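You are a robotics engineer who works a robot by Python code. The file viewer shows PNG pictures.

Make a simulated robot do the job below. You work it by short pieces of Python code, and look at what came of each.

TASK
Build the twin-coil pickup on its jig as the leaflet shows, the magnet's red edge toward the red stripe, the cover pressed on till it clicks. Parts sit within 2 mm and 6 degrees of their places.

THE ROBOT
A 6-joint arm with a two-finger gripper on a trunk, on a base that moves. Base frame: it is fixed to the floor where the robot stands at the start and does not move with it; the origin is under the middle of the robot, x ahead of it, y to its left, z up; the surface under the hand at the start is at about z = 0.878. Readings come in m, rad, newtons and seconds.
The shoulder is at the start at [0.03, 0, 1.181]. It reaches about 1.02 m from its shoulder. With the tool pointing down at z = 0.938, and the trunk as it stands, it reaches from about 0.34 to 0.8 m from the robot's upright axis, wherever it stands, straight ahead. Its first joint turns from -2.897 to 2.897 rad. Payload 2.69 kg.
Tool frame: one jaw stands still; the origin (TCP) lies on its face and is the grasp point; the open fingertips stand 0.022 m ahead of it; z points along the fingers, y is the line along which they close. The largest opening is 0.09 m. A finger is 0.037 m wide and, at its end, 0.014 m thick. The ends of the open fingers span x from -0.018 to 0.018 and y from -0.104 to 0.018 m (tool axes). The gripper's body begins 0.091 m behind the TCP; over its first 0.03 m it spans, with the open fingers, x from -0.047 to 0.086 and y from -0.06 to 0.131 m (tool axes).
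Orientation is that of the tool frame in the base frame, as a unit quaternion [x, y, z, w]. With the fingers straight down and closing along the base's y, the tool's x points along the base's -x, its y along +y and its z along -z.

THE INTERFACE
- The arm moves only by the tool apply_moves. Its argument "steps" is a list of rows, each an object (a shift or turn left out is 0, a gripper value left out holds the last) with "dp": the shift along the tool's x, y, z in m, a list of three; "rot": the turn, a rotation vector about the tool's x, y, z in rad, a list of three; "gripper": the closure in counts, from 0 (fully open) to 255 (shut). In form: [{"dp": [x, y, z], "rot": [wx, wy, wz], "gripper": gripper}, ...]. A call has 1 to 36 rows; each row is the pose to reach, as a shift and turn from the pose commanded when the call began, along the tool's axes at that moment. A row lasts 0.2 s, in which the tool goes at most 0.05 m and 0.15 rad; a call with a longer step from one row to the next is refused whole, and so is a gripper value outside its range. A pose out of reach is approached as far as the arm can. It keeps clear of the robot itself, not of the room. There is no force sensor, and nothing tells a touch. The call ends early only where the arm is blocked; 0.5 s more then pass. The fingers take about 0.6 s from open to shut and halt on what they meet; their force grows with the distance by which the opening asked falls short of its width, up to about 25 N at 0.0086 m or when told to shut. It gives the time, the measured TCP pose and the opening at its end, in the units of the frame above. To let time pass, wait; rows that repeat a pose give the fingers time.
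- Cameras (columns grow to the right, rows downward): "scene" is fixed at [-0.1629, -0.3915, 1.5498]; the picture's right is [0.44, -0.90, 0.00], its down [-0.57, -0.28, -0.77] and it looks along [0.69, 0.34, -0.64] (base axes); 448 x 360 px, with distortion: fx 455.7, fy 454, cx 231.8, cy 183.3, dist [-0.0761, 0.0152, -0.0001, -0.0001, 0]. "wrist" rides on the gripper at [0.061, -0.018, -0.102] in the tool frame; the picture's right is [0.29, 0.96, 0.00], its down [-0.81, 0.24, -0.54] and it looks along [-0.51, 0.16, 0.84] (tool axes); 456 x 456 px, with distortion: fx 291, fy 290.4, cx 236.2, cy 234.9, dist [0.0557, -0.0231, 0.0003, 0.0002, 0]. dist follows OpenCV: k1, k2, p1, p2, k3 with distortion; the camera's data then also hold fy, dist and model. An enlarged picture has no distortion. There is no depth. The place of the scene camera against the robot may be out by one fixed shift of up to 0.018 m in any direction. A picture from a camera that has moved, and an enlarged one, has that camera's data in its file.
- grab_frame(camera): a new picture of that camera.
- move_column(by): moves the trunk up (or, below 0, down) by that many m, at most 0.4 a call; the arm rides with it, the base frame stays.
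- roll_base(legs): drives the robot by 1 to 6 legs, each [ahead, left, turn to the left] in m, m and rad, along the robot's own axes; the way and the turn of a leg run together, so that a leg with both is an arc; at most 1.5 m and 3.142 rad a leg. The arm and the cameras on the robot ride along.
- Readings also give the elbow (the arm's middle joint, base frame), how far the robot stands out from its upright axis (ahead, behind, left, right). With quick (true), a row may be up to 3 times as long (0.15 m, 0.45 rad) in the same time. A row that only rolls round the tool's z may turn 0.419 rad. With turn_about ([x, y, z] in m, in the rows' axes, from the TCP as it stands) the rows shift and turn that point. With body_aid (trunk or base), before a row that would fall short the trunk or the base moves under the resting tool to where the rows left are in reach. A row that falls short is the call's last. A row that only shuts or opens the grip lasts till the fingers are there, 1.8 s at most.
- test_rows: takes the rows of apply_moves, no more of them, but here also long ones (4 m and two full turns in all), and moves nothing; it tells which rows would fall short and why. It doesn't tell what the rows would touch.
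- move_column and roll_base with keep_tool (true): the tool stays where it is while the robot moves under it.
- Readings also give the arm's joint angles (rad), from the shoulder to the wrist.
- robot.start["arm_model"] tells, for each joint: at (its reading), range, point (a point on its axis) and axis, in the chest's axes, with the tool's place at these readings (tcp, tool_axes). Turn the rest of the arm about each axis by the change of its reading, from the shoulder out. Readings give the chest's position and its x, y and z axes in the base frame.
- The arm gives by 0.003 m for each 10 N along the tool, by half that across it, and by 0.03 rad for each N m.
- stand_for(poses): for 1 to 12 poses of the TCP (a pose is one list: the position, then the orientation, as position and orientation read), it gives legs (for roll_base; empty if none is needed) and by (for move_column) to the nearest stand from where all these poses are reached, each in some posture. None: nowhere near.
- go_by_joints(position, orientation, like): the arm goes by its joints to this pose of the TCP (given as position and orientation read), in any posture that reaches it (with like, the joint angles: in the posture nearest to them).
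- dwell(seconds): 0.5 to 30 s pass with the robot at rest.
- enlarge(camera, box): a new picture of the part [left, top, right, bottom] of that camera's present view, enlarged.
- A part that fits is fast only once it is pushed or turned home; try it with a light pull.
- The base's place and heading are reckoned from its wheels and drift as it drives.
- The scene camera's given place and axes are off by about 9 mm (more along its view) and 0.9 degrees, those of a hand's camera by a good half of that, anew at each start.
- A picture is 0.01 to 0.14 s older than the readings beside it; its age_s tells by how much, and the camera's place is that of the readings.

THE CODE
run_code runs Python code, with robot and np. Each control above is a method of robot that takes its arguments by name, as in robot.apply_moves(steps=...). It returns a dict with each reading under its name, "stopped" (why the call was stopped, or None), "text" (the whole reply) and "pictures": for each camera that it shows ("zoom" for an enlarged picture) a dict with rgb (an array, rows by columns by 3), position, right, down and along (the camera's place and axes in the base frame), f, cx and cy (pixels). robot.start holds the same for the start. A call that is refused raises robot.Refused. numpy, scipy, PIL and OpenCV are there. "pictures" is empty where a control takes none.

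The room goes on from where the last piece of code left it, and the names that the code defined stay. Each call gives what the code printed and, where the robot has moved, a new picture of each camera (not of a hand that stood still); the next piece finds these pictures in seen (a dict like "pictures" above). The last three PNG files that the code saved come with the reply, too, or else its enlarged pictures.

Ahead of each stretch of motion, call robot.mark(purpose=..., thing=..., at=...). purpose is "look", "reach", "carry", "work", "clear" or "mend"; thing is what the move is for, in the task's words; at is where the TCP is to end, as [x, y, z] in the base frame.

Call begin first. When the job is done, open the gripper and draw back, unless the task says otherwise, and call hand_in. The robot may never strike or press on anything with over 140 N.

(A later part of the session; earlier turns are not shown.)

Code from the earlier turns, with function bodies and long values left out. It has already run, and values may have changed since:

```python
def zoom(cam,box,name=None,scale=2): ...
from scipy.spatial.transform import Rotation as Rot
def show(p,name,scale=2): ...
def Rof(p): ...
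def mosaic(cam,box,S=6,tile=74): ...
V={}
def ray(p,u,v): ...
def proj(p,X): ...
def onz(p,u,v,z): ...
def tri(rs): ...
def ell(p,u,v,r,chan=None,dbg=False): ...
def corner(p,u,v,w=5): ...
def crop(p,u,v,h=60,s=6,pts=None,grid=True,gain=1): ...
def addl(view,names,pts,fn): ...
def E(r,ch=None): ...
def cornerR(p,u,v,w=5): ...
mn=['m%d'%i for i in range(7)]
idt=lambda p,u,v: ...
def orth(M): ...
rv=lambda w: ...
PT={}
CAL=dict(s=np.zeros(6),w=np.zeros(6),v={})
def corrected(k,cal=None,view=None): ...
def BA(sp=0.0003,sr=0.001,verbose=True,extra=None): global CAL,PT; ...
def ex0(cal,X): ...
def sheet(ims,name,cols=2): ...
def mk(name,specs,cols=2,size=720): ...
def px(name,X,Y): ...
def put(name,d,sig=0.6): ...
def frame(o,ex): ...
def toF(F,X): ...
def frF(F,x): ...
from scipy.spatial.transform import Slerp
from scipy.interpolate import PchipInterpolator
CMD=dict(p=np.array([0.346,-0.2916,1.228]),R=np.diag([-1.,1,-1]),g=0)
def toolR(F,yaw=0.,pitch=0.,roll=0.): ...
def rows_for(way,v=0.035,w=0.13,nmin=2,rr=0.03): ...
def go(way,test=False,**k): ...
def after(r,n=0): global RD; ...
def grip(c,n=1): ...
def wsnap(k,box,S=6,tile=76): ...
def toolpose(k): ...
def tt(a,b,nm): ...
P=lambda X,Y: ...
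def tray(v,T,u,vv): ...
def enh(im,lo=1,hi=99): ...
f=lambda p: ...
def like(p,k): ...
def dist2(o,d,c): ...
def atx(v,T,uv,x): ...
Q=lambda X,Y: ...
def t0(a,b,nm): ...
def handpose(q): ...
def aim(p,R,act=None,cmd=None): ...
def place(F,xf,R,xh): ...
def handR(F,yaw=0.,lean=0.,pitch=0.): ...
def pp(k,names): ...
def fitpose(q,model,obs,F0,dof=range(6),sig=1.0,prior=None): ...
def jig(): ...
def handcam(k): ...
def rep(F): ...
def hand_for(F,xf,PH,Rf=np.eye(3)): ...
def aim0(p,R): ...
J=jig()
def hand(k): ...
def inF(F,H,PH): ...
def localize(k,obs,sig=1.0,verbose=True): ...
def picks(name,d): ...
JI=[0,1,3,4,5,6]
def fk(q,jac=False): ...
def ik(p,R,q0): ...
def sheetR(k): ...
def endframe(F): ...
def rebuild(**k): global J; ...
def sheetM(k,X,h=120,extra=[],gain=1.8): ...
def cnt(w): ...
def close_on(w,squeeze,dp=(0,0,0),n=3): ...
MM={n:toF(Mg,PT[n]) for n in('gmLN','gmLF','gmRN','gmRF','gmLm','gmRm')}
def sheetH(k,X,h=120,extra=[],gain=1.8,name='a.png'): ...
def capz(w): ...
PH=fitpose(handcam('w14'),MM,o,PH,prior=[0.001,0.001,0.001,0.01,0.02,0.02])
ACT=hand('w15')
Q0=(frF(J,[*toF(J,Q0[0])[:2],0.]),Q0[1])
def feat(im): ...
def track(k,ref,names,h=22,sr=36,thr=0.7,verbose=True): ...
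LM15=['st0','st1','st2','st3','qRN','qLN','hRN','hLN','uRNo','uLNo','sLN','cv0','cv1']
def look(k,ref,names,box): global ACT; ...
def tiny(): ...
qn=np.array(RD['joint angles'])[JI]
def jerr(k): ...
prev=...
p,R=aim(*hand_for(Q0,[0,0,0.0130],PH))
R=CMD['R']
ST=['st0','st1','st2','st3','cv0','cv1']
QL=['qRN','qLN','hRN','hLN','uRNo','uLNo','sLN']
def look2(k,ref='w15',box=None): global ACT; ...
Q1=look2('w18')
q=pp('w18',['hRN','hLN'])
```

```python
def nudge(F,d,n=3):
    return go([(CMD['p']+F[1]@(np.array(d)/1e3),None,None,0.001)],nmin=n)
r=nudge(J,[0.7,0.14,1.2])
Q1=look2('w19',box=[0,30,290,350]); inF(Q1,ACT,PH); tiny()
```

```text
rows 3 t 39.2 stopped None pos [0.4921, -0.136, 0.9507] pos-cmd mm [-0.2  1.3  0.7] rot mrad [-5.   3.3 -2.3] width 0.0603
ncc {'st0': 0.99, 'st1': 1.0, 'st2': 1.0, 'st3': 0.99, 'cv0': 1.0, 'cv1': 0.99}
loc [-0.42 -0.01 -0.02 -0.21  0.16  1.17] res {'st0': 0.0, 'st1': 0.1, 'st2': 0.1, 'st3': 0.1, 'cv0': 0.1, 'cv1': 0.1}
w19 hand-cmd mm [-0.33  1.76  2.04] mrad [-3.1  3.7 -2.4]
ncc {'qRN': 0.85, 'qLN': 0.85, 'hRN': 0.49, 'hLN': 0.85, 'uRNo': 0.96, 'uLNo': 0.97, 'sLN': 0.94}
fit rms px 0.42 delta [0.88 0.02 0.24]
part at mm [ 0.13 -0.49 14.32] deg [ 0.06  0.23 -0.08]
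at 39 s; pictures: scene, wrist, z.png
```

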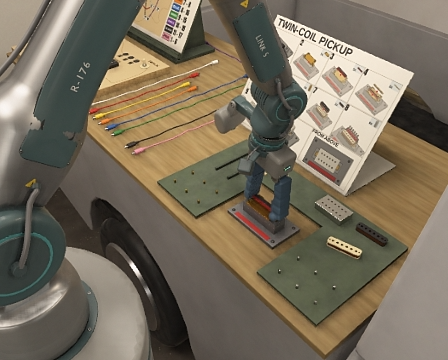

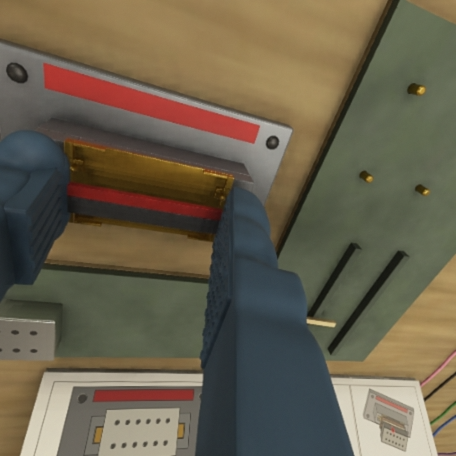

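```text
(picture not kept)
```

```python
r=nudge(J,[0.0,0.4,0.0],n=2)
Q1=look2('w20',box=[0,30,290,350]); inF(Q1,ACT,PH)
sheetH('w20',frF(PH,[[-0.031,0,0],[0.031,0,0]]))
print([ (n,np.round(proj(handcam('w20'),frF(PH,MM[n])),1)) for n in('gmRN','gmRF','gmLF')])
```

```text
rows 2 t 40.1 stopped None pos [0.4903, -0.1366, 0.9506] pos-cmd mm [-1.6  0.6  0.6] rot mrad [-4.8  5.1  0.3] width 0.0603
ncc {'st0': 1.0, 'st1': 0.99, 'st2': 0.99, 'st3': 1.0, 'cv0': 1.0, 'cv1': 0.99}
loc [ 0.65 -0.03  0.66 -1.01 -0.97  0.05] res {'st0': 0.1, 'st1': 0.2, 'st2': 0.0, 'st3': 0.1, 'cv0': 0.1, 'cv1': 0.0}
w20 hand-cmd mm [-1.47  2.11  1.78] mrad [-4.3  3.1 -1. ]
ncc {'qRN': 0.83, 'qLN': 0.75, 'hRN': 0.49, 'hLN': 0.82, 'uRNo': 0.95, 'uLNo': 0.96, 'sLN': 0.82}
fit rms px 0.48 delta [ 0.8   0.1  -0.61]
part at mm [ 0.04  0.96 14.09] deg [0.   0.28 0.05]
[('gmRN', array([387.2, 949. ])), ('gmRF', array([ 387.3, 1110.6])), ('gmLF', array([1262.6, 1241.7]))]
at 40 s; pictures: scene, wrist, a.png
```

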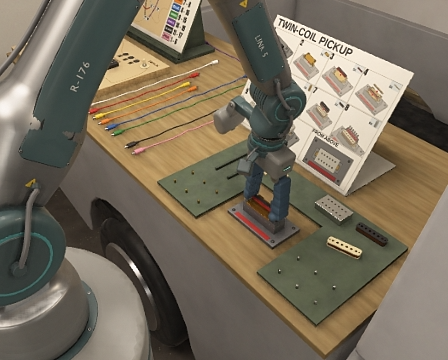

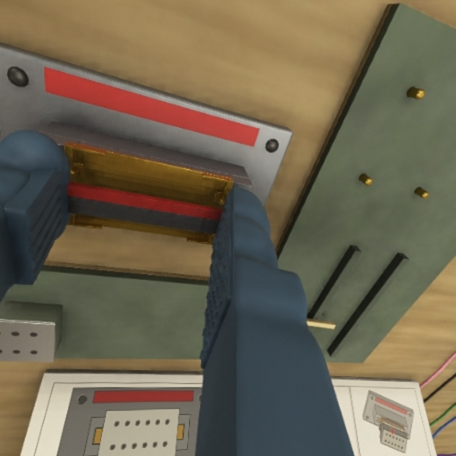

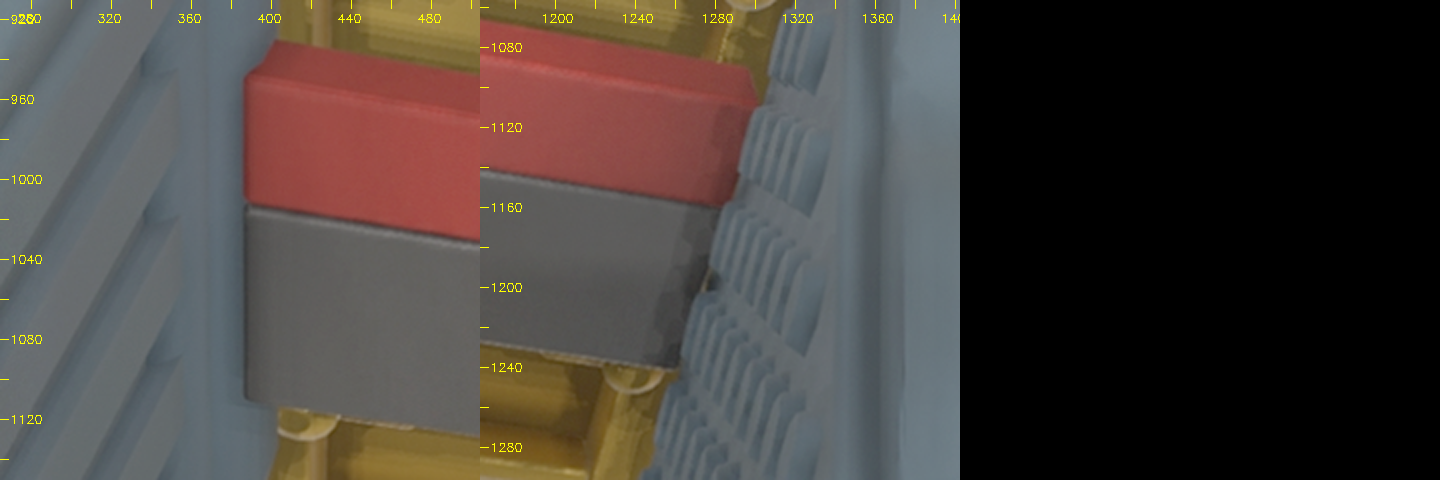

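```python
prev=None
for k in ['w15','w16','w17','w18','w19','w20']:
    qc,e=jerr(k); qa=qc+e
    if prev is not None: print(k,'cmd',np.round((qc-prev[0])*1e3,1),'seen',np.round((qa-prev[1])*1e3,1))
    prev=(qc,qa)
print(RD['text'])
print([k for k in dir(robot) if not k.startswith('_')])
```

```text
w16 cmd [  0.1  11.8   5.6  11.4 -17.  -13.8] seen [  1.1  11.    8.2  11.5 -17.6 -13.9]
w17 cmd [0. 0. 0. 0. 0. 0.] seen [-0.3 -0.1  0.6 -0.3 -0.9  0.1]
w18 cmd [-0.8  5.3 -3.8  1.  -1.5 -0.3] seen [-2.7  5.4 -5.  -5.1 -0.9  8.3]
w19 cmd [-1.5 -2.7  0.3 -1.3  1.9  3. ] seen [-2.1 -2.1 -0.7 -2.7  1.5  4. ]
w20 cmd [-0.  -0.6  1.3  0.4 -0.7 -0.5] seen [-0.3 -2.1  5.7  0.7 -4.4 -2.4]
time: 40.1
position: [0.4903, -0.1366, 0.9506]
orientation: [0.207, 0.975, 0.083, 0.017]
gripper_width: 0.0603
joint angles: [0.37, 0.59, 0.0, 2.051, 0.347, 0.517, -0.257]
elbow: [0.274, -0.0935, 1.4981]
joints allow a turn about the tool's z of: [3.142, -2.618]
trunk travel left (down, up): [-0.25, 0.29]
robot x, y, heading: [-0.0012, 0.0024, 0.001]
stands out: [0.592, 0.27, 0.27, 0.27]
chest position: [0.0028, -0.0013, 1.1812]
chest axes: [[1.0, 0.0, -0.0028], [0.0, 1.0, 0.0011], [0.0028, -0.0011, 1.0]]
['Refused', 'start']
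at 40 s; pictures: none, as the robot has not moved
```

```python
r=nudge(J,[0.0,-0.6,0.0],n=3)
Q1=look2('w21',box=[0,30,290,350]); pj=inF(Q1,ACT,PH); tiny()
prev=None
for k in ['w20','w21']:
    qc,e=jerr(k); qa=qc+e
    if prev is not None: print(k,'cmd',np.round((qc-prev[0])*1e3,1),'seen',np.round((qa-prev[1])*1e3,1))
    prev=(qc,qa)
```

```text
rows 3 t 40.9 stopped None pos [0.4926, -0.1366, 0.9491] pos-cmd mm [ 0.2  0.8 -0.9] rot mrad [-6.6  5.7 -2.1] width 0.0603
ncc {'st0': 0.99, 'st1': 1.0, 'st2': 0.99, 'st3': 1.0, 'cv0': 0.99, 'cv1': 0.99}
loc [ 0.13  0.88 -0.89 -0.01 -0.18  0.63] res {'st0': 0.0, 'st1': 0.2, 'st2': 0.2, 'st3': 0.1, 'cv0': 0.1, 'cv1': 0.0}
w21 hand-cmd mm [-0.47  1.58  1.7 ] mrad [-3.3  5.7 -4.4]
ncc {'qRN': 0.87, 'qLN': 0.85, 'hRN': 0.5, 'hLN': 0.82, 'uRNo': 0.96, 'uLNo': 0.98, 'sLN': 0.94}
fit rms px 0.46 delta [ 0.82  0.01 -0.35]
part at mm [-0.05 -0.53 14.01] deg [ 0.16  0.29 -0.16]
w21 cmd [ 0.1  0.9 -1.9 -0.7  1.   0.7] seen [ 0.3  3.4 -7.2 -3.5  5.6  7.2]
at 41 s; pictures: scene, wrist, z.png
```

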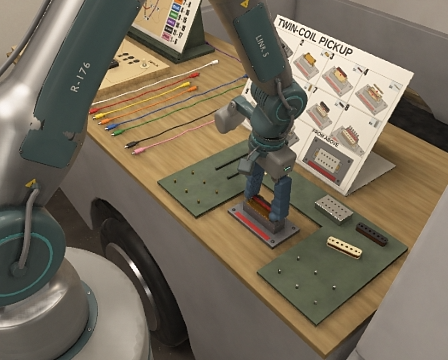

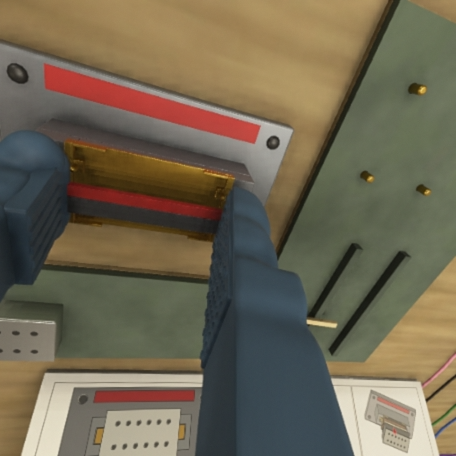

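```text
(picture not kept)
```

```python
def jstep(dq,n=3):
    q=ik(CMD['p'],CMD['R'],np.array(RD['joint angles'])[JI]); Jm=fk(q,True)[2]; d=Jm@(np.array(dq)/1e3)
    print('expected shift in J',np.round(d[:3]@J[1]*1e3,2))
    return go([(CMD['p']+d[:3],rv(d[3:])@CMD['R'],None,0.002)],nmin=n)
def jcmp(a,b):
    (qa,ea),(qb,eb)=jerr(a),jerr(b); print(b,'cmd',np.round((qb-qa)*1e3,1),'extra',np.round((eb-ea)*1e3,1))
r=jstep([0,0.1,-0.1,-0.2,2.4,0.3])
Q1=look2('w22',box=[0,30,290,350]); pj=inF(Q1,ACT,PH); tiny(); jcmp('w21','w22')
```

```text
expected shift in J [ 0.13  0.53 -0.  ]
rows 3 t 41.7 stopped None pos [0.4909, -0.1365, 0.9516] pos-cmd mm [-1.1  0.6  1.6] rot mrad [-4.1  3.  -2.3] width 0.0603
ncc {'st0': 0.99, 'st1': 1.0, 'st2': 1.0, 'st3': 0.99, 'cv0': 0.99, 'cv1': 0.99}
loc [-0.29  0.57  1.16 -1.58 -1.07  1.13] res {'st0': 0.1, 'st1': 0.2, 'st2': 0.1, 'st3': 0.0, 'cv0': 0.1, 'cv1': 0.0}
w22 hand-cmd mm [-0.62  1.93  2.51] mrad [-2.9  1.2 -2.1]
ncc {'qRN': 0.84, 'qLN': 0.79, 'hRN': 0.48, 'hLN': 0.84, 'uRNo': 0.96, 'uLNo': 0.97, 'sLN': 0.89}
fit rms px 0.39 delta [ 0.82  0.04 -0.11]
part at mm [ 0.37  0.14 14.74] deg [ 0.07  0.13 -0.03]
w22 cmd [-0.   0.1 -0.1 -0.2  2.4  0.3] extra [ 0.5 -3.1  3.5  6.4 -3.1 -9. ]
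at 42 s; pictures: scene, wrist, z.png
```

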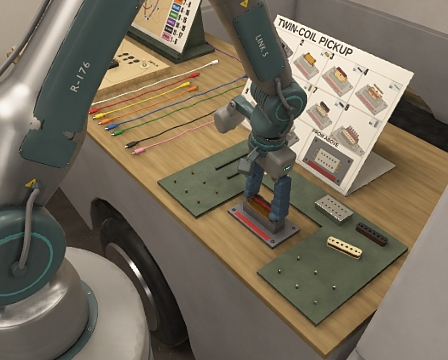

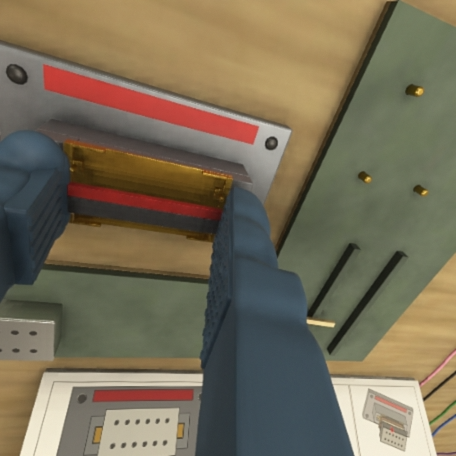

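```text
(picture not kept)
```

```python
robot.mark(purpose='clear',thing='magnet',at=[float(x) for x in CMD['p']])
r=grip(cnt(0.068))
Q1=look2('w23',box=[0,30,290,350]); inF(Q1,ACT,PH); jcmp('w22','w23')
q=pp('w23',['hRN','hLN']); mk('a.png',[('w23',q[0][0]+40,q[0][1]+90,200,None,1.9),('w23',q[1][0]-60,q[1][1]+70,200,None,1.9)])
p_=zoom('scene',[235,175,300,227],'b.png')
```

```text
rows 1 t 42.5 stopped None pos [0.4921, -0.1365, 0.9512] pos-cmd mm [0.1 0.6 1.2] rot mrad [-1.8  4.5 -2.1] width 0.0671
ncc {'st0': 1.0, 'st1': 1.0, 'st2': 0.99, 'st3': 1.0, 'cv0': 1.0, 'cv1': 0.99}
loc [-0.18  0.74  0.41 -0.67 -1.04 -0.72] res {'st0': 0.0, 'st1': 0.1, 'st2': 0.2, 'st3': 0.1, 'cv0': 0.1, 'cv1': 0.0}
w23 hand-cmd mm [-0.34  1.9   2.07] mrad [-1.7  2.5 -2.8]
ncc {'qRN': 0.84, 'qLN': 0.83, 'hRN': 0.78, 'hLN': 0.79, 'uRNo': 0.95, 'uLNo': 0.97, 'sLN': 0.91}
fit rms px 0.41 delta [0.86 0.02 0.71]
part at mm [ 0.44 -0.07 14.28] deg [ 0.17  0.09 -0.11]
w23 cmd [0. 0. 0. 0. 0. 0.] extra [ 0.2  1.9 -2.   0.3  1.7  0.6]
at 43 s; pictures: scene, wrist, a.png, b.png
```

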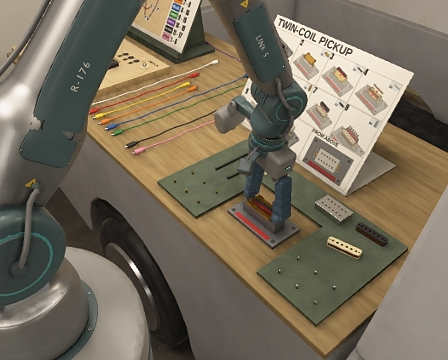

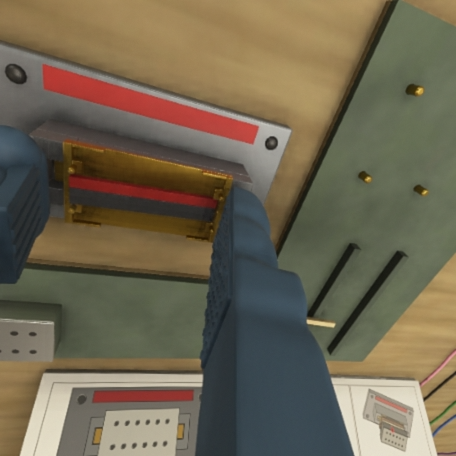

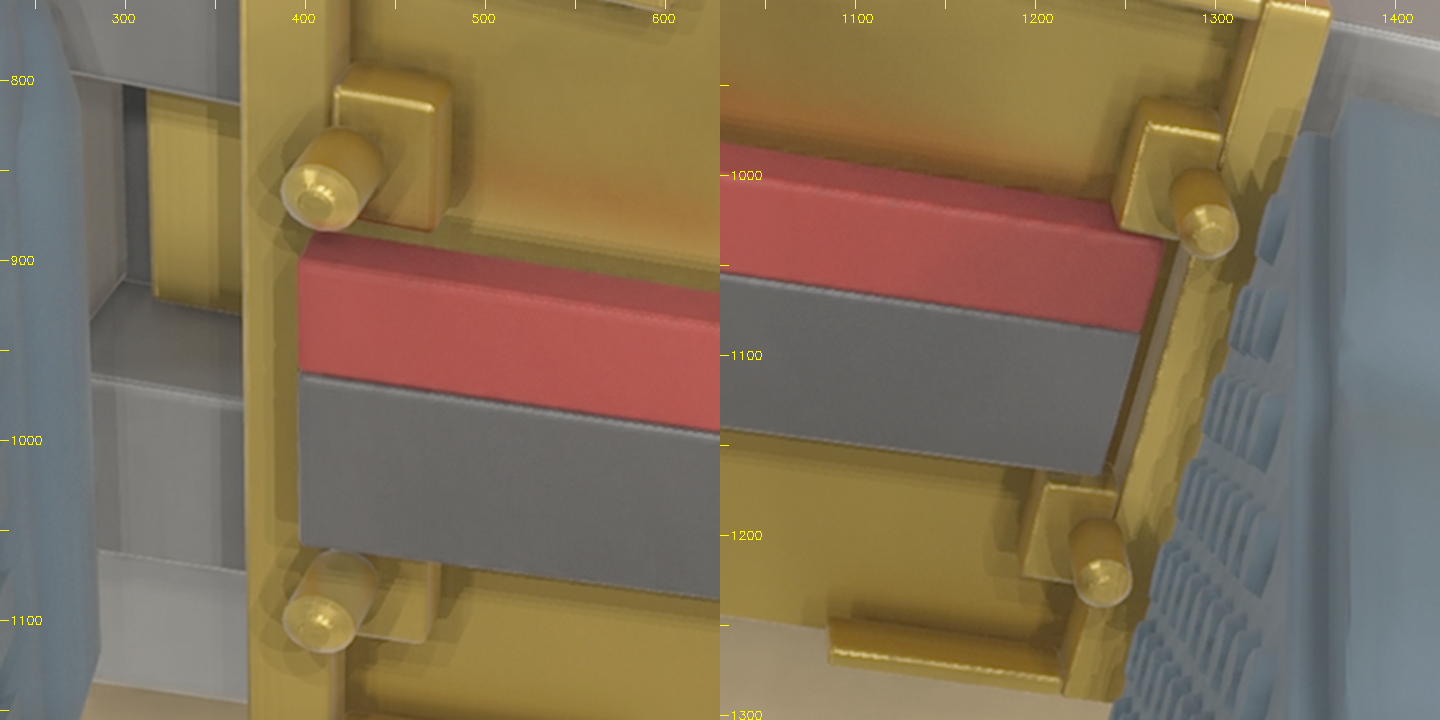

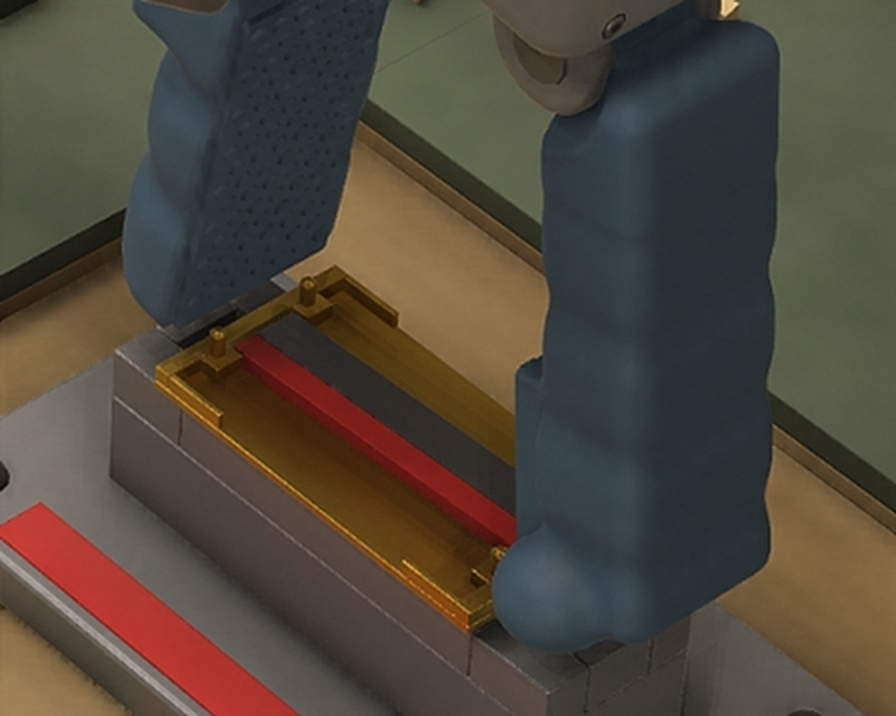

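```python
om=picks('a.png',dict(gmRN=(298,263),gmRm=(298,371),gmRF=(300,544),gmLm=(1142,333),gmLF=(1103,475)))
Mq=fitpose(corrected('w23'),MM,om,(frF(Q1,[-0.0008,0,0.0057]),Q1[1]@rv([0,0.045,0])),prior=[0.002,0.002,0.002,0.005,0.03,0.02])
print(np.round(toF(Q1,frF(Mq,[MM[n] for n in('gmLN','gmLF','gmRN','gmRF')]))*1e3,2))
ztop=toF(Q1,frF(Mq,[0.005,0,0]))[2]; print(ztop)
TIP=np.array([0,0.0003,0.018])
def tipto(F,x,R=None):
    R=ACT[1] if R is None else R
    return aim(place(F,x,R,TIP),R)
a=tipto(Q1,[0.006,0,0.010]); b=tipto(Q1,[0.004,0,ztop-0.0008]); c=tipto(Q1,[0.0062,0,ztop-0.0008])
robot.mark(purpose='mend',thing='magnet',at=[float(x) for x in c[0]])
r=go([(*a,None,0.012),(*b,None,0.003),(*c,None,0.001)])
Q1=look2('w24',box=[0,30,330,350]); print('tip',toF(Q1,frF(ACT,TIP))*1e3)
p_=zoom('scene',[235,175,300,227],'b.png')
```

```text
fit rms px 0.56 delta [0.   0.34 0.29 1.08 1.15 9.07]
[[ 30.     6.76   4.56]
 [ 30.16  -5.53   4.53]
 [-31.71   6.15   7.42]
 [-31.59  -6.04   7.45]]
0.005758873275550692
rows 8 t 44.5 stopped None pos [0.4821, -0.1601, 0.9449] pos-cmd mm [-0.2  0.4  2.2] rot mrad [-1.8  4.5 -2.1] width 0.0671
ncc {'st0': 0.99, 'st1': 1.0, 'st2': 0.99, 'st3': 0.99, 'cv0': 1.0, 'cv1': 0.99}
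loc [-0.74  0.01  1.39 -1.82 -1.21  0.99] res {'st0': 0.1, 'st1': 0.1, 'st2': 0.2, 'st3': 0.2, 'cv0': 0.3, 'cv1': 0.2}
w24 hand-cmd mm [-1.27  1.79  3.47] mrad [-1.9  3.3 -2.9]
ncc {'qRN': 0.63, 'qLN': 0.69, 'hRN': 0.83, 'hLN': 0.46, 'uRNo': 0.9, 'uLNo': 0.78, 'sLN': 0.82}
fit rms px 0.37 delta [0.29 0.03 0.  ]
tip [6.2721 0.8099 6.3615]
at 44 s; pictures: scene, wrist, b.png
```

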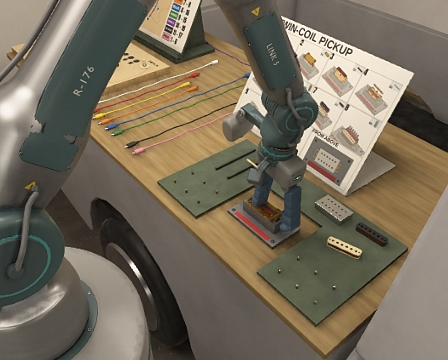

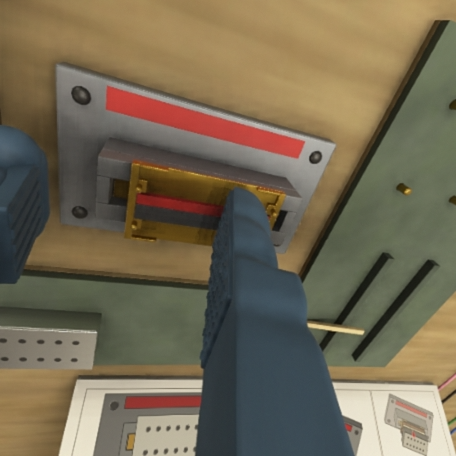

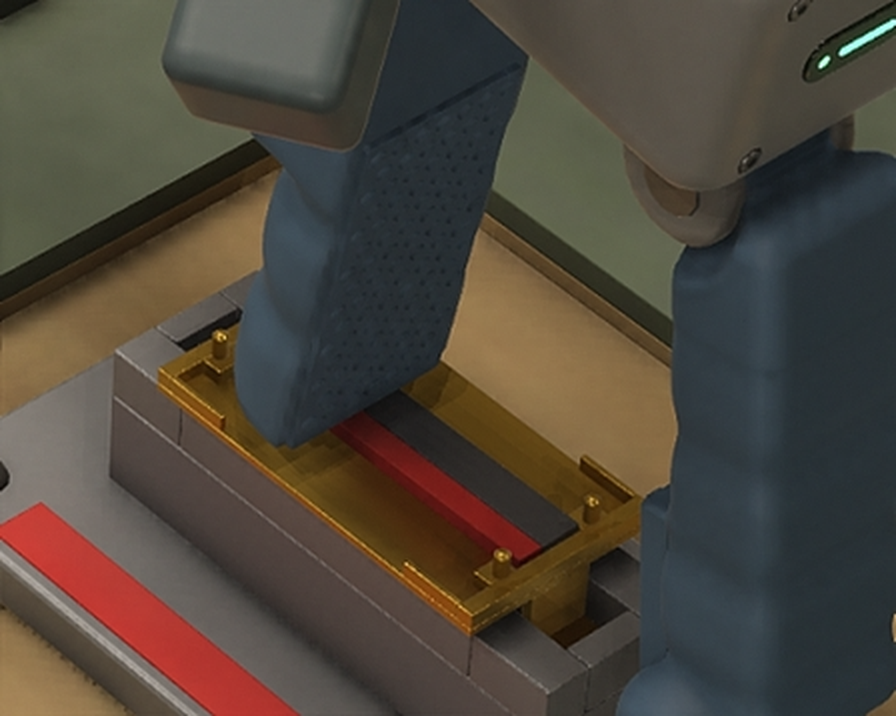

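```python
q=proj(corrected('w24'),frF(Q1,[[-0.029,0,0.004]]))[0]
V['s4']=mosaic('scene',[250,195,290,230]); qs=proj(corrected('s4'),frF(Q1,[[-0.029,0,0.004]]))[0]
mk('a.png',[('w24',*q,200,None,1.9),('s4',*qs,50,None,1.9)])
```

```text
at 44 s; pictures: a.png
```

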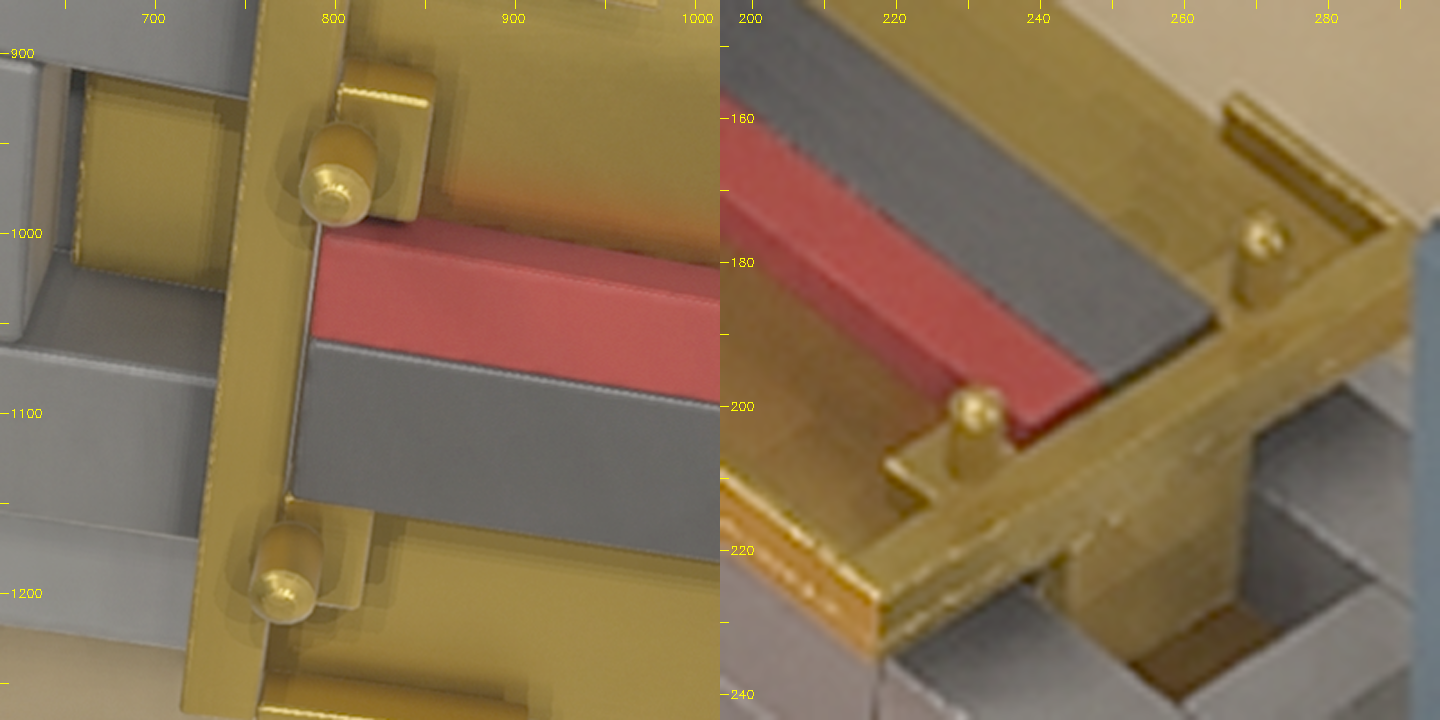

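```python
def stereo(name,pairs,F):
    for n,(a,b) in pairs.items():
        rs=[ray(corrected(px(name,*x)[0]),*px(name,*x)[1]) for x in (a,b)]; X,e=tri(rs); print(n,np.round(toF(F,X)*1e3,2),round(e[0]*2e3,2))
stereo('a.png',dict(RN=((322,237),(1028,424)),Rm=((309,340),(1101,377)),RF=((291,495),(1219,317)),pegN=((334,203),(977,406)),pegF=((280,601),(1264,232))),Q1)
```

```text
RN [-31.04   5.9    5.23] 0.02
Rm [-31.04   1.29   5.39] 0.11
RF [-30.97  -6.52   4.51] 0.05
pegN [-30.65   8.93   7.98] 0.2
pegF [-30.72  -9.34   8.12] 0.04
at 44 s; pictures: none, as the robot has not moved
```

```python
def frame3(c):
    "frame on a top face from its corners LN, LF, RN, RF"
    LN,LF,RN,RF=c; ex=LN+LF-RN-RF; ex/=np.linalg.norm(ex); ey=np.cross([0,0,1.],ex); ey/=np.linalg.norm(ey)
    return (LN+LF+RN+RF)/4,np.array([ex,ey,np.cross(ex,ey)]).T
Sa=frame3([PT[n] for n in('aLN','aLF','aRN','aRF')]); Sc=frame3([PT[n] for n in('cLN','cLF','cRN','cRF')])
for F,s in((Sa,'a'),(Sc,'c')):
    print(toF(J,F[0])*1e3,Rot.from_matrix(J[1].T@F[1]).as_euler('ZYX',degrees=True)); print(np.round(toF(F,np.array([PT[s+n] for n in('LN','LF','RN','RF','RNb')]))*1e3,2))
def endframe2(F): return F[0],F[1]@rv([0,0,np.pi/2])
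qn=np.array(RD['joint angles'])[JI]
for nm,F,x in(('pick a',Sa,[-0.031,0,0]),('far slot',Q1,[-0.031,-0.0146,0.014]),('near slot',Q1,[-0.031,0.0146,0.014]),('pick c',Sc,[-0.031,0,0])):
    for pitch in(-0.2,0,0.2):
        Rg=handR(endframe2(F),lean=10.8,pitch=pitch); pg=place(F,x,Rg,[0,0.0003,0.0165]); q=ik(pg,Rg,qn+[0,0,0,-0.3,0,-2.7]); print(nm,pitch,np.round(q,2))
```

```text
[ 133.4423 -102.3787  -21.1638] [  6.7175 -11.125   -0.    ]
[[ 30.78   2.34  -0.05]
 [ 30.81  -2.34   0.05]
 [-30.65   2.17  -0.24]
 [-30.95  -2.17   0.24]
 [-31.2    2.25  -2.72]]
[  96.3221 -135.1599  -26.8287] [11.7876 -0.0244 -0.    ]
[[ 30.92   2.29   0.  ]
 [ 30.94  -2.29  -0.  ]
 [-30.96   2.29  -0.01]
 [-30.91  -2.29   0.01]
 [-30.89   2.16  -3.02]]
pick a -0.2 [ 0.19  0.96  1.4   0.03  0.98 -3.09]
pick a 0 [ 0.19  0.86  1.61  0.01  0.68 -3.03]
pick a 0.2 [ 0.17  0.79  1.79 -0.06  0.37 -2.92]
far slot -0.2 [ 0.32  0.71  1.81 -0.23  0.85 -2.89]
far slot 0 [ 0.31  0.62  1.98 -0.35  0.58 -2.74]
far slot 0.2 [ 0.3   0.56  2.14 -0.69  0.33 -2.36]
near slot -0.2 [ 0.32  0.67  1.91 -0.24  0.79 -2.87]
near slot 0 [ 0.31  0.58  2.08 -0.37  0.54 -2.7 ]
near slot 0.2 [ 0.29  0.53  2.23 -0.8   0.3  -2.24]
pick c -0.2 [ 0.18  1.03  1.26 -0.21  1.07 -3.01]
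pick c 0 [ 0.18  0.92  1.49 -0.28  0.76 -2.9 ]
pick c 0.2 [ 0.18  0.84  1.69 -0.45  0.46 -2.7 ]
at 44 s; pictures: none, as the robot has not moved
```

```python
def rows_for(way,v=0.035,w=0.14,nmin=2,ease=0.5):
    Ps=[CMD['p']]+[np.array(a[0],float) for a in way]; Rs=[CMD['R']]; Gs=[CMD['g']]
    for a in way:
        Rs.append(a[1] if len(a)>1 and a[1] is not None else Rs[-1]); Gs.append(a[2] if len(a)>2 and a[2] is not None else Gs[-1])
    ang=[Rot.from_matrix(Rs[i].T@Rs[i+1]).magnitude() for i in range(len(way))]
    d=[max(np.linalg.norm(Ps[i+1]-Ps[i])/(way[i][3] if len(way[i])>3 else v),ang[i]/w,1e-3) for i in range(len(way))]
    s=np.r_[0,np.cumsum(d)]; Y=np.c_[np.array(Ps),Gs]
    f=PchipInterpolator(s,Y,axis=0) if len(way)>1 else (lambda t: Y[0]+np.outer(t/s[-1],Y[1]-Y[0]))
    sl=Slerp(s,Rot.from_matrix(np.array(Rs)))
    n=max(nmin,int(np.ceil(s[-1]*1.15)))
    while True:
        vel=np.ones(n); m=min(3,n//2)
        for i in range(m): vel[i]=vel[-1-i]=(1-ease)+ease*(i+0.3)/m if n>2 else 1
        e=np.clip(np.cumsum(vel)/vel.sum()*s[-1],0,s[-1]); Q=f(e); RR=sl(e)
        allR=Rot.concatenate([Rot.from_matrix(Rs[0]),RR]); dr=(allR[:-1].inv()*allR[1:]).magnitude()
        if np.linalg.norm(np.diff(np.r_[Y[:1,:3],Q[:,:3]],axis=0),axis=1).max()<0.048 and dr.max()<0.147: break
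        n+=1
    # the jaw gets one aim per leg, not a ramp of small changes
    gi=[Gs[min(len(way),int(np.searchsorted(s,t-1e-9)))] for t in e]
    rows=[dict(dp=[float(x) for x in CMD['R'].T@(q[:3]-CMD['p'])],rot=[float(x) for x in Rot.from_matrix(CMD['R'].T@R.as_matrix()).as_rotvec()],gripper=int(g)) for q,R,g in zip(Q,RR,gi)]
    return rows,(Ps[-1],Rs[-1],Gs[-1])
def turnz(R,a): return rv([0,0,a])@R
Rg=turnz(handR(endframe2(Sa),lean=10.8),np.radians(-3))
pg=place(Sa,[-0.031-0.003,0,0],Rg,[0,0.0003,0.0165])+[0,0,0.018]
OFF=np.array([-0.001,0.002,0.0016])
p,R=aim0(pg,Rg); print(ik(p,R,qn+[0,0,0,-0.3,0,-2.7]))
up=CMD['p']+[0,0,0.022]
Rm1=turnz(handR(endframe2(Sa),lean=14),np.radians(-95))
way=[(up,turnz(CMD['R'],0.15),None,0.012),((up+p)/2+[0,0,0.022],Rm1,cnt(0.072)),(p+[0,0,0.012],turnz(R,-0.25),None),(p,R,None,0.008)]
go(way,test=True)
```

```text
[ 0.1945  0.8336  1.6047  0.0085  0.7024 -2.9886]
28 would fall short: row 28 (row 28: joint 6 at its end (1 is at the shoulder); short by 0.001 m and 0.244 rad; another posture of the arm reaches the last pose; with body_aid the robot looks for a place from which the rows are in reach)
at 44 s; pictures: scene, wrist
```

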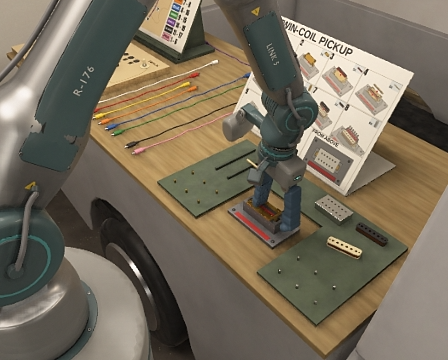

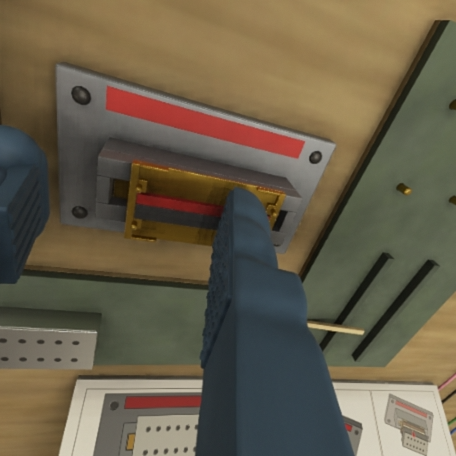

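```python
def plan_a(skew,pitch=0,xh=0):
    Rg=turnz(handR(endframe2(Sa),lean=10.8,pitch=pitch),np.radians(-skew))
    pg=place(Sa,[-0.031-0.003,0,0],Rg,[xh,0.0003,0.0165])+[0,0,0.018]
    p,R=aim0(pg,Rg); print(skew,pitch,ik(p,R,qn+[0,0,0,-0.3,0,-2.7]))
    return [(up,turnz(CMD['R'],0.15),None,0.012),((up+p)/2+[0,0,0.022],Rm1,cnt(0.072)),(p+[0,0,0.012],turnz(R,-0.25),None),(p,R,None,0.008)]
for sk in(3.5,4,5,6): go(plan_a(sk),test=True)
tiny()
```

```text
3.5 0 [ 0.1945  0.8336  1.6048  0.0085  0.7023 -2.9799]
28 would fall short: row 28 (row 28: joint 6 at its end (1 is at the shoulder); short by 0.002 m and 0.262 rad; another posture of the arm reaches the last pose; with body_aid the robot looks for a place from which the rows are in reach)
4 0 [ 0.1945  0.8336  1.6048  0.0085  0.7022 -2.9711]
28 would fall short: row 28 (row 28: joint 6 at its end (1 is at the shoulder); short by 0.002 m and 0.262 rad; another posture of the arm reaches the last pose; with body_aid the robot looks for a place from which the rows are in reach)
5 0 [ 0.1945  0.8335  1.6049  0.0085  0.7021 -2.9537]
27 would fall short: row 27 (row 27: joint 6 at its end (1 is at the shoulder); short by 0.001 m and 0.297 rad; another posture of the arm reaches the last pose; with body_aid the robot looks for a place from which the rows are in reach)
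6 0 [ 0.1945  0.8335  1.605   0.0084  0.702  -2.9362]
27 would fall short: row 27 (row 27: joint 6 at its end (1 is at the shoulder); short by 0.001 m and 0.297 rad; another posture of the arm reaches the last pose; with body_aid the robot looks for a place from which the rows are in reach)
at 44 s; pictures: scene, wrist, z.png
```

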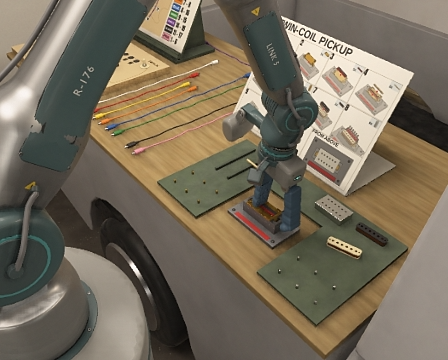

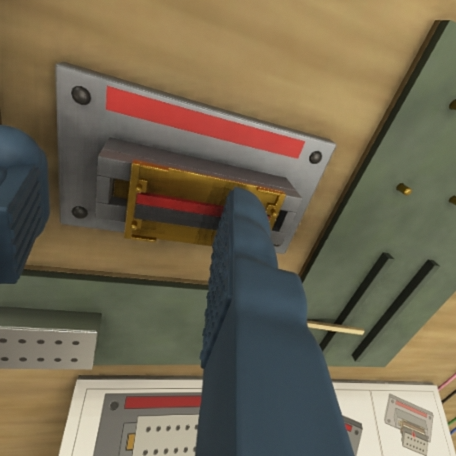

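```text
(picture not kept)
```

```python
_rows_for=rows_for
def rows_for(way,**k):
    rows,end=_rows_for(way,**k); prev=np.zeros(3)
    for r_ in rows:
        w=np.array(r_['rot']); n=np.linalg.norm(w)
        if n>2:
            w2=w*(1-2*np.pi/n)
            if np.linalg.norm(w2-prev)<np.linalg.norm(w-prev): w=w2
        r_['rot']=[float(x) for x in w]; prev=w
    return rows,end
def safe_go(way,**k):
    rows,_=rows_for(way,**k); t=robot.test_rows(steps=rows)['text']
    if 'every row is in reach' not in t: print(t); return None
    return go(way,**k)
way=plan_a(3)
robot.mark(purpose='reach',thing='spacer',at=[float(x) for x in way[-1][0]])
r=safe_go(way)
if r: 
    print(r['joint angles']); wsnap('w25',[0,100,300,420]); show(V['w25'],'a.png',0.7)
    p_=zoom('scene',[235,175,300,227],'b.png')
```

```text
3 0 [ 0.1945  0.8336  1.6047  0.0085  0.7024 -2.9886]
rows 28 t 50.5 stopped None pos [0.6167, -0.1149, 0.928] pos-cmd mm [-2.1  0.1  0.7] rot mrad [ 1.8 -3.4  2.5] width 0.0705
[0.195, 0.817, 0.0, 1.627, 0.014, 0.693, -2.995]
at 50 s; pictures: scene, wrist, a.png, b.png
```

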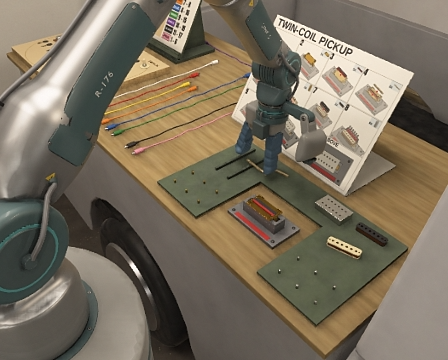

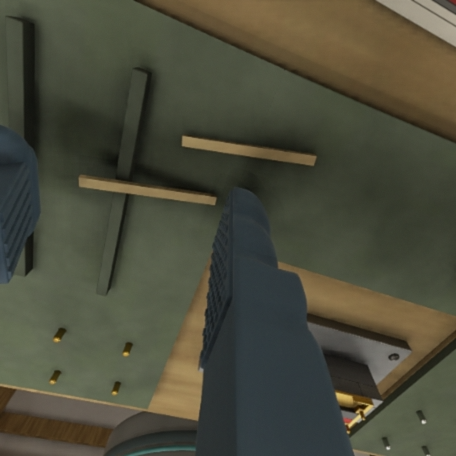

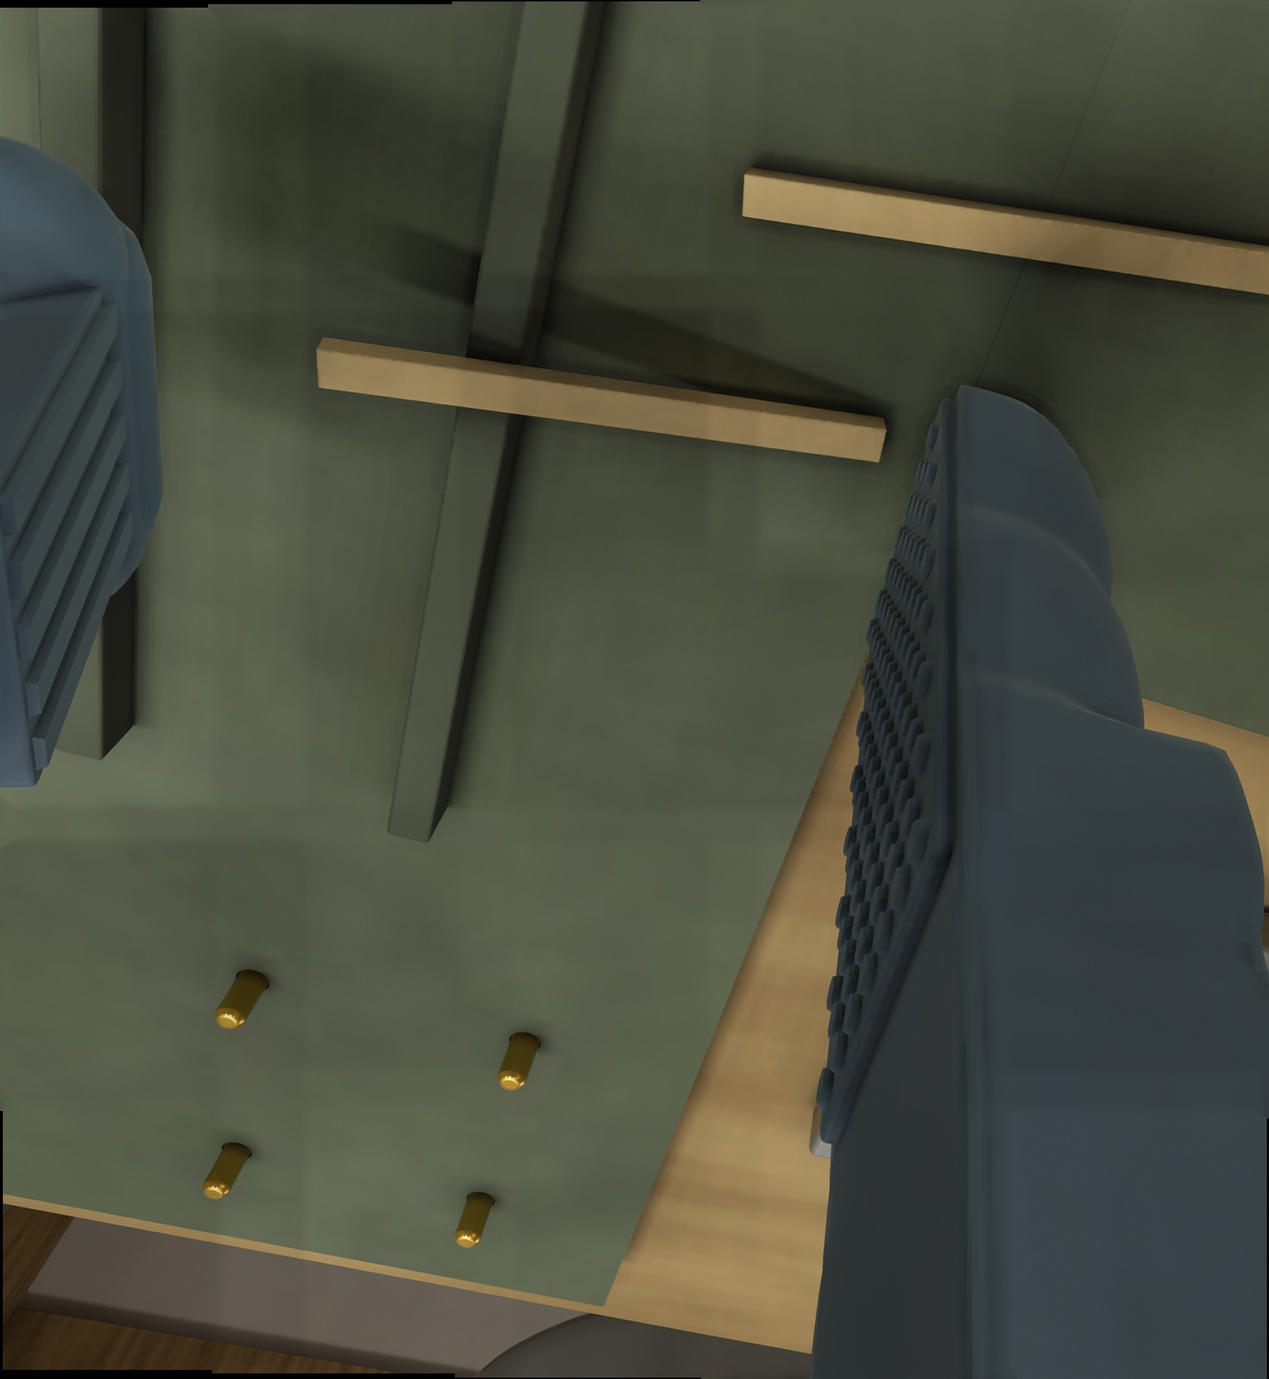

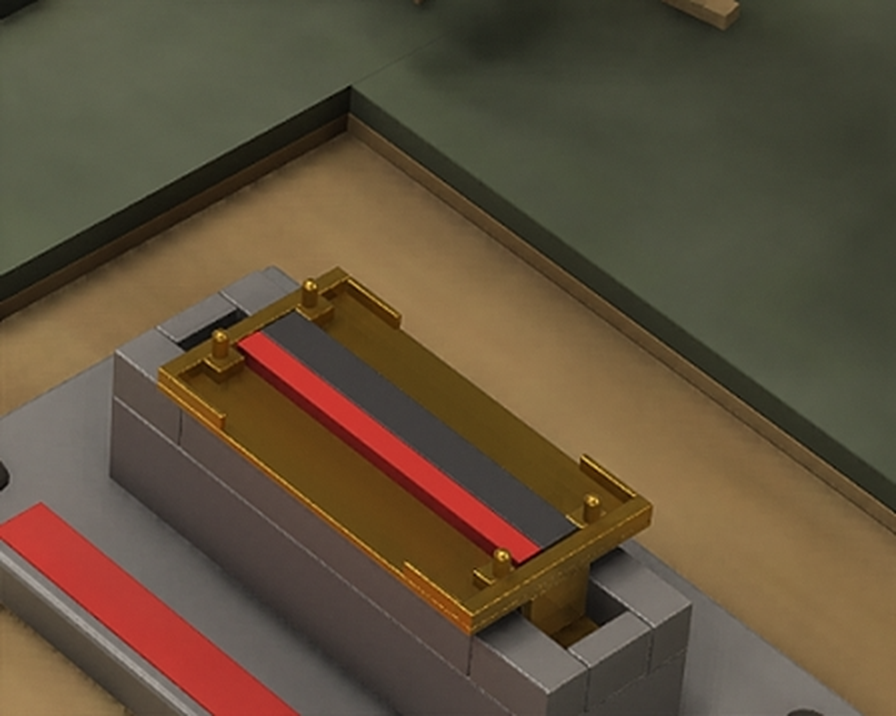

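```python
wsnap('w25',[0,100,330,420])
def sheetP(k,names,h=60,cols=4,size=360,gain=1.6,name='a.png'):
    X=np.array([PT[n] if isinstance(n,str) else n for n in names]); q=proj(corrected(k),X); mk(name,[(k,*u,h,None,gain) for u in q],cols=cols,size=size)
mid=lambda a,b:(PT[a]+PT[b])/2
sheetP('w25',[mid('aLN','aLF'),mid('aRN','aRF'),mid('cLN','cLF'),mid('cRN','cRF'),'B1','B2','B4','B5'])
```

```text
at 50 s; pictures: a.png
```

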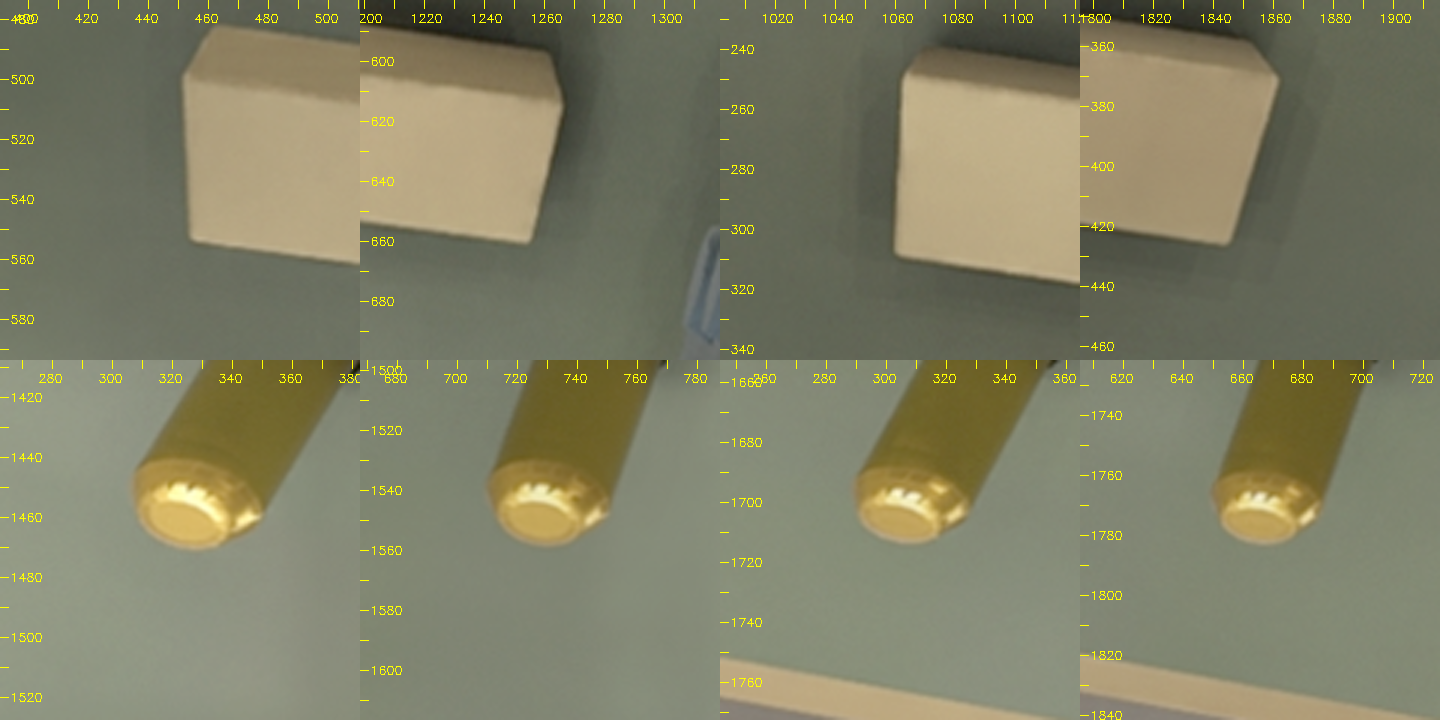

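```python
put('a.png',dict(aLF=(183,76),aLN=(190,240),aRF=(564,104),aRN=(531,245),cLF=(903,75),cLN=(895,255),cRF=(1280,81),cRN=(1229,246),B1=(184,525),B2=(538,522),B4=(899,521),B5=(1257,524)),sig=0.9)
rebuild(verbose=False); ACT=hand('w25'); print(CAL['w'])
Sa=frame3([PT[n] for n in('aLN','aLF','aRN','aRF')]); Sc=frame3([PT[n] for n in('cLN','cLF','cRN','cRF')])
ZM=np.mean([PT[n][2] for n in mn]); print('mat',ZM-J[0][2],'spacer tops',[(n,round((PT[n][2]-ZM)*1e3,2)) for n in('aRN','aRF','aLN','cLN','cRN')])
Rg=ACT[1]; e=frF(Sa,[-0.031,0,0]); print('lean vs spacer',np.degrees(np.arcsin(-(Rg[:,2]@Sa[1][:,0]))))
Rg=turnz(handR(endframe2(Sa),lean=10.8),np.radians(-3.3))
pg=e+Rg[:,1]*0.0013; pg[2]=ZM+0.0006; pg=pg-Rg@TIP
print('contact z in hand',toF((pg,Rg),e)*1e3,'roller',toF(Sa,pg+Rg@[0,-0.069,capz(0.061)])*1e3)
p,R=aim(pg,Rg)
r=safe_go([(p,R,cnt(0.067),0.005)])
SPL=['aLF','aLN','aRF','aRN','cLF','cLN','cRF','cRN','B1','B2','B4','B5']
look('w26','w25',SPL,[0,100,330,420])
print('tip above mat',(frF(ACT,[[-0.016,0.0003,0.018],[0.016,0.0003,0.018]])[:,2]-ZM)*1e3,'ends',toF(ACT,np.array([PT[n] for n in SPL[:4]]))*1e3,'roller',toF(Sa,frF(ACT,[0,-0.069,capz(0.061)]))*1e3); tiny()
```

```text
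w25 hand-cmd mm [-2.64  2.26  1.18] mrad [ 1.3 -1.3  0.1]
[ 0.0068 -0.0018 -0.      0.0049  0.0082  0.0067]
mat -0.02997609172677007 spacer tops [('aRN', np.float64(2.95)), ('aRF', np.float64(3.11)), ('aLN', np.float64(14.57)), ('cLN', np.float64(3.08)), ('cRN', np.float64(3.03))]
lean vs spacer 10.428193935452688
contact z in hand [-0.     -1.002  15.5886] roller [37.6658 -3.9137 -2.3253]
rows 5 t 51.8 stopped None pos [0.6193, -0.112, 0.9104] pos-cmd mm [-1.4  1.6  1. ] rot mrad [-1.1  1.3  3.4] width 0.0664
ncc {'aLF': 0.94, 'aLN': 0.99, 'aRF': 0.85, 'aRN': 0.84, 'cLF': 0.97, 'cLN': 0.99, 'cRF': 0.97, 'cRN': 0.99, 'B1': 0.97, 'B2': 0.97, 'B4': 0.98, 'B5': 0.98}
loc [-0.02  0.13  0.51 -1.86 -1.58 -0.58] res {'aLF': 1.0, 'aLN': 0.6, 'aRF': 1.6, 'aRN': 0.8, 'cLF': 0.3, 'cLN': 0.6, 'cRF': 0.6, 'cRN': 0.4, 'B1': 0.4, 'B2': 0.2, 'B4': 0.3, 'B5': 0.3}
w26 hand-cmd mm [-2.66  2.67  2.12] mrad [-2.3  0.8 -0. ]
tip above mat [1.5555 1.5342] ends [[ -1.0698 -61.4908   4.5788]
 [ -5.6244 -61.2643   4.7682]
 [  2.4479  -0.899   16.4327]
 [ -2.1167  -0.638   16.5973]] roller [38.1426 -3.781  -1.7495]
at 52 s; pictures: scene, wrist, z.png
```

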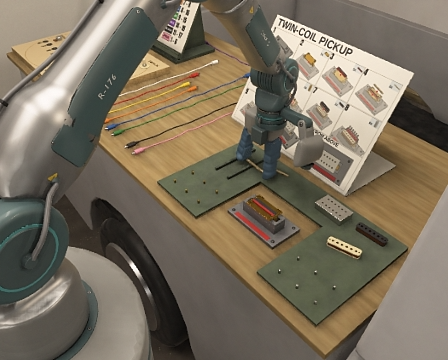

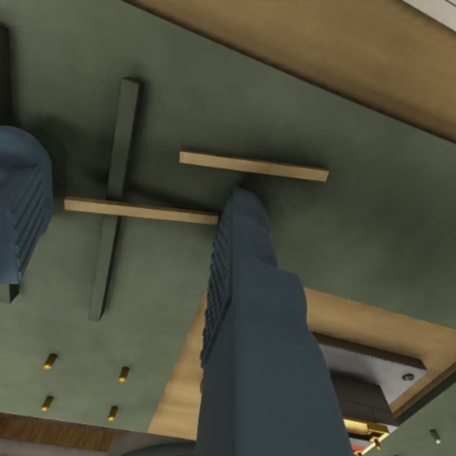

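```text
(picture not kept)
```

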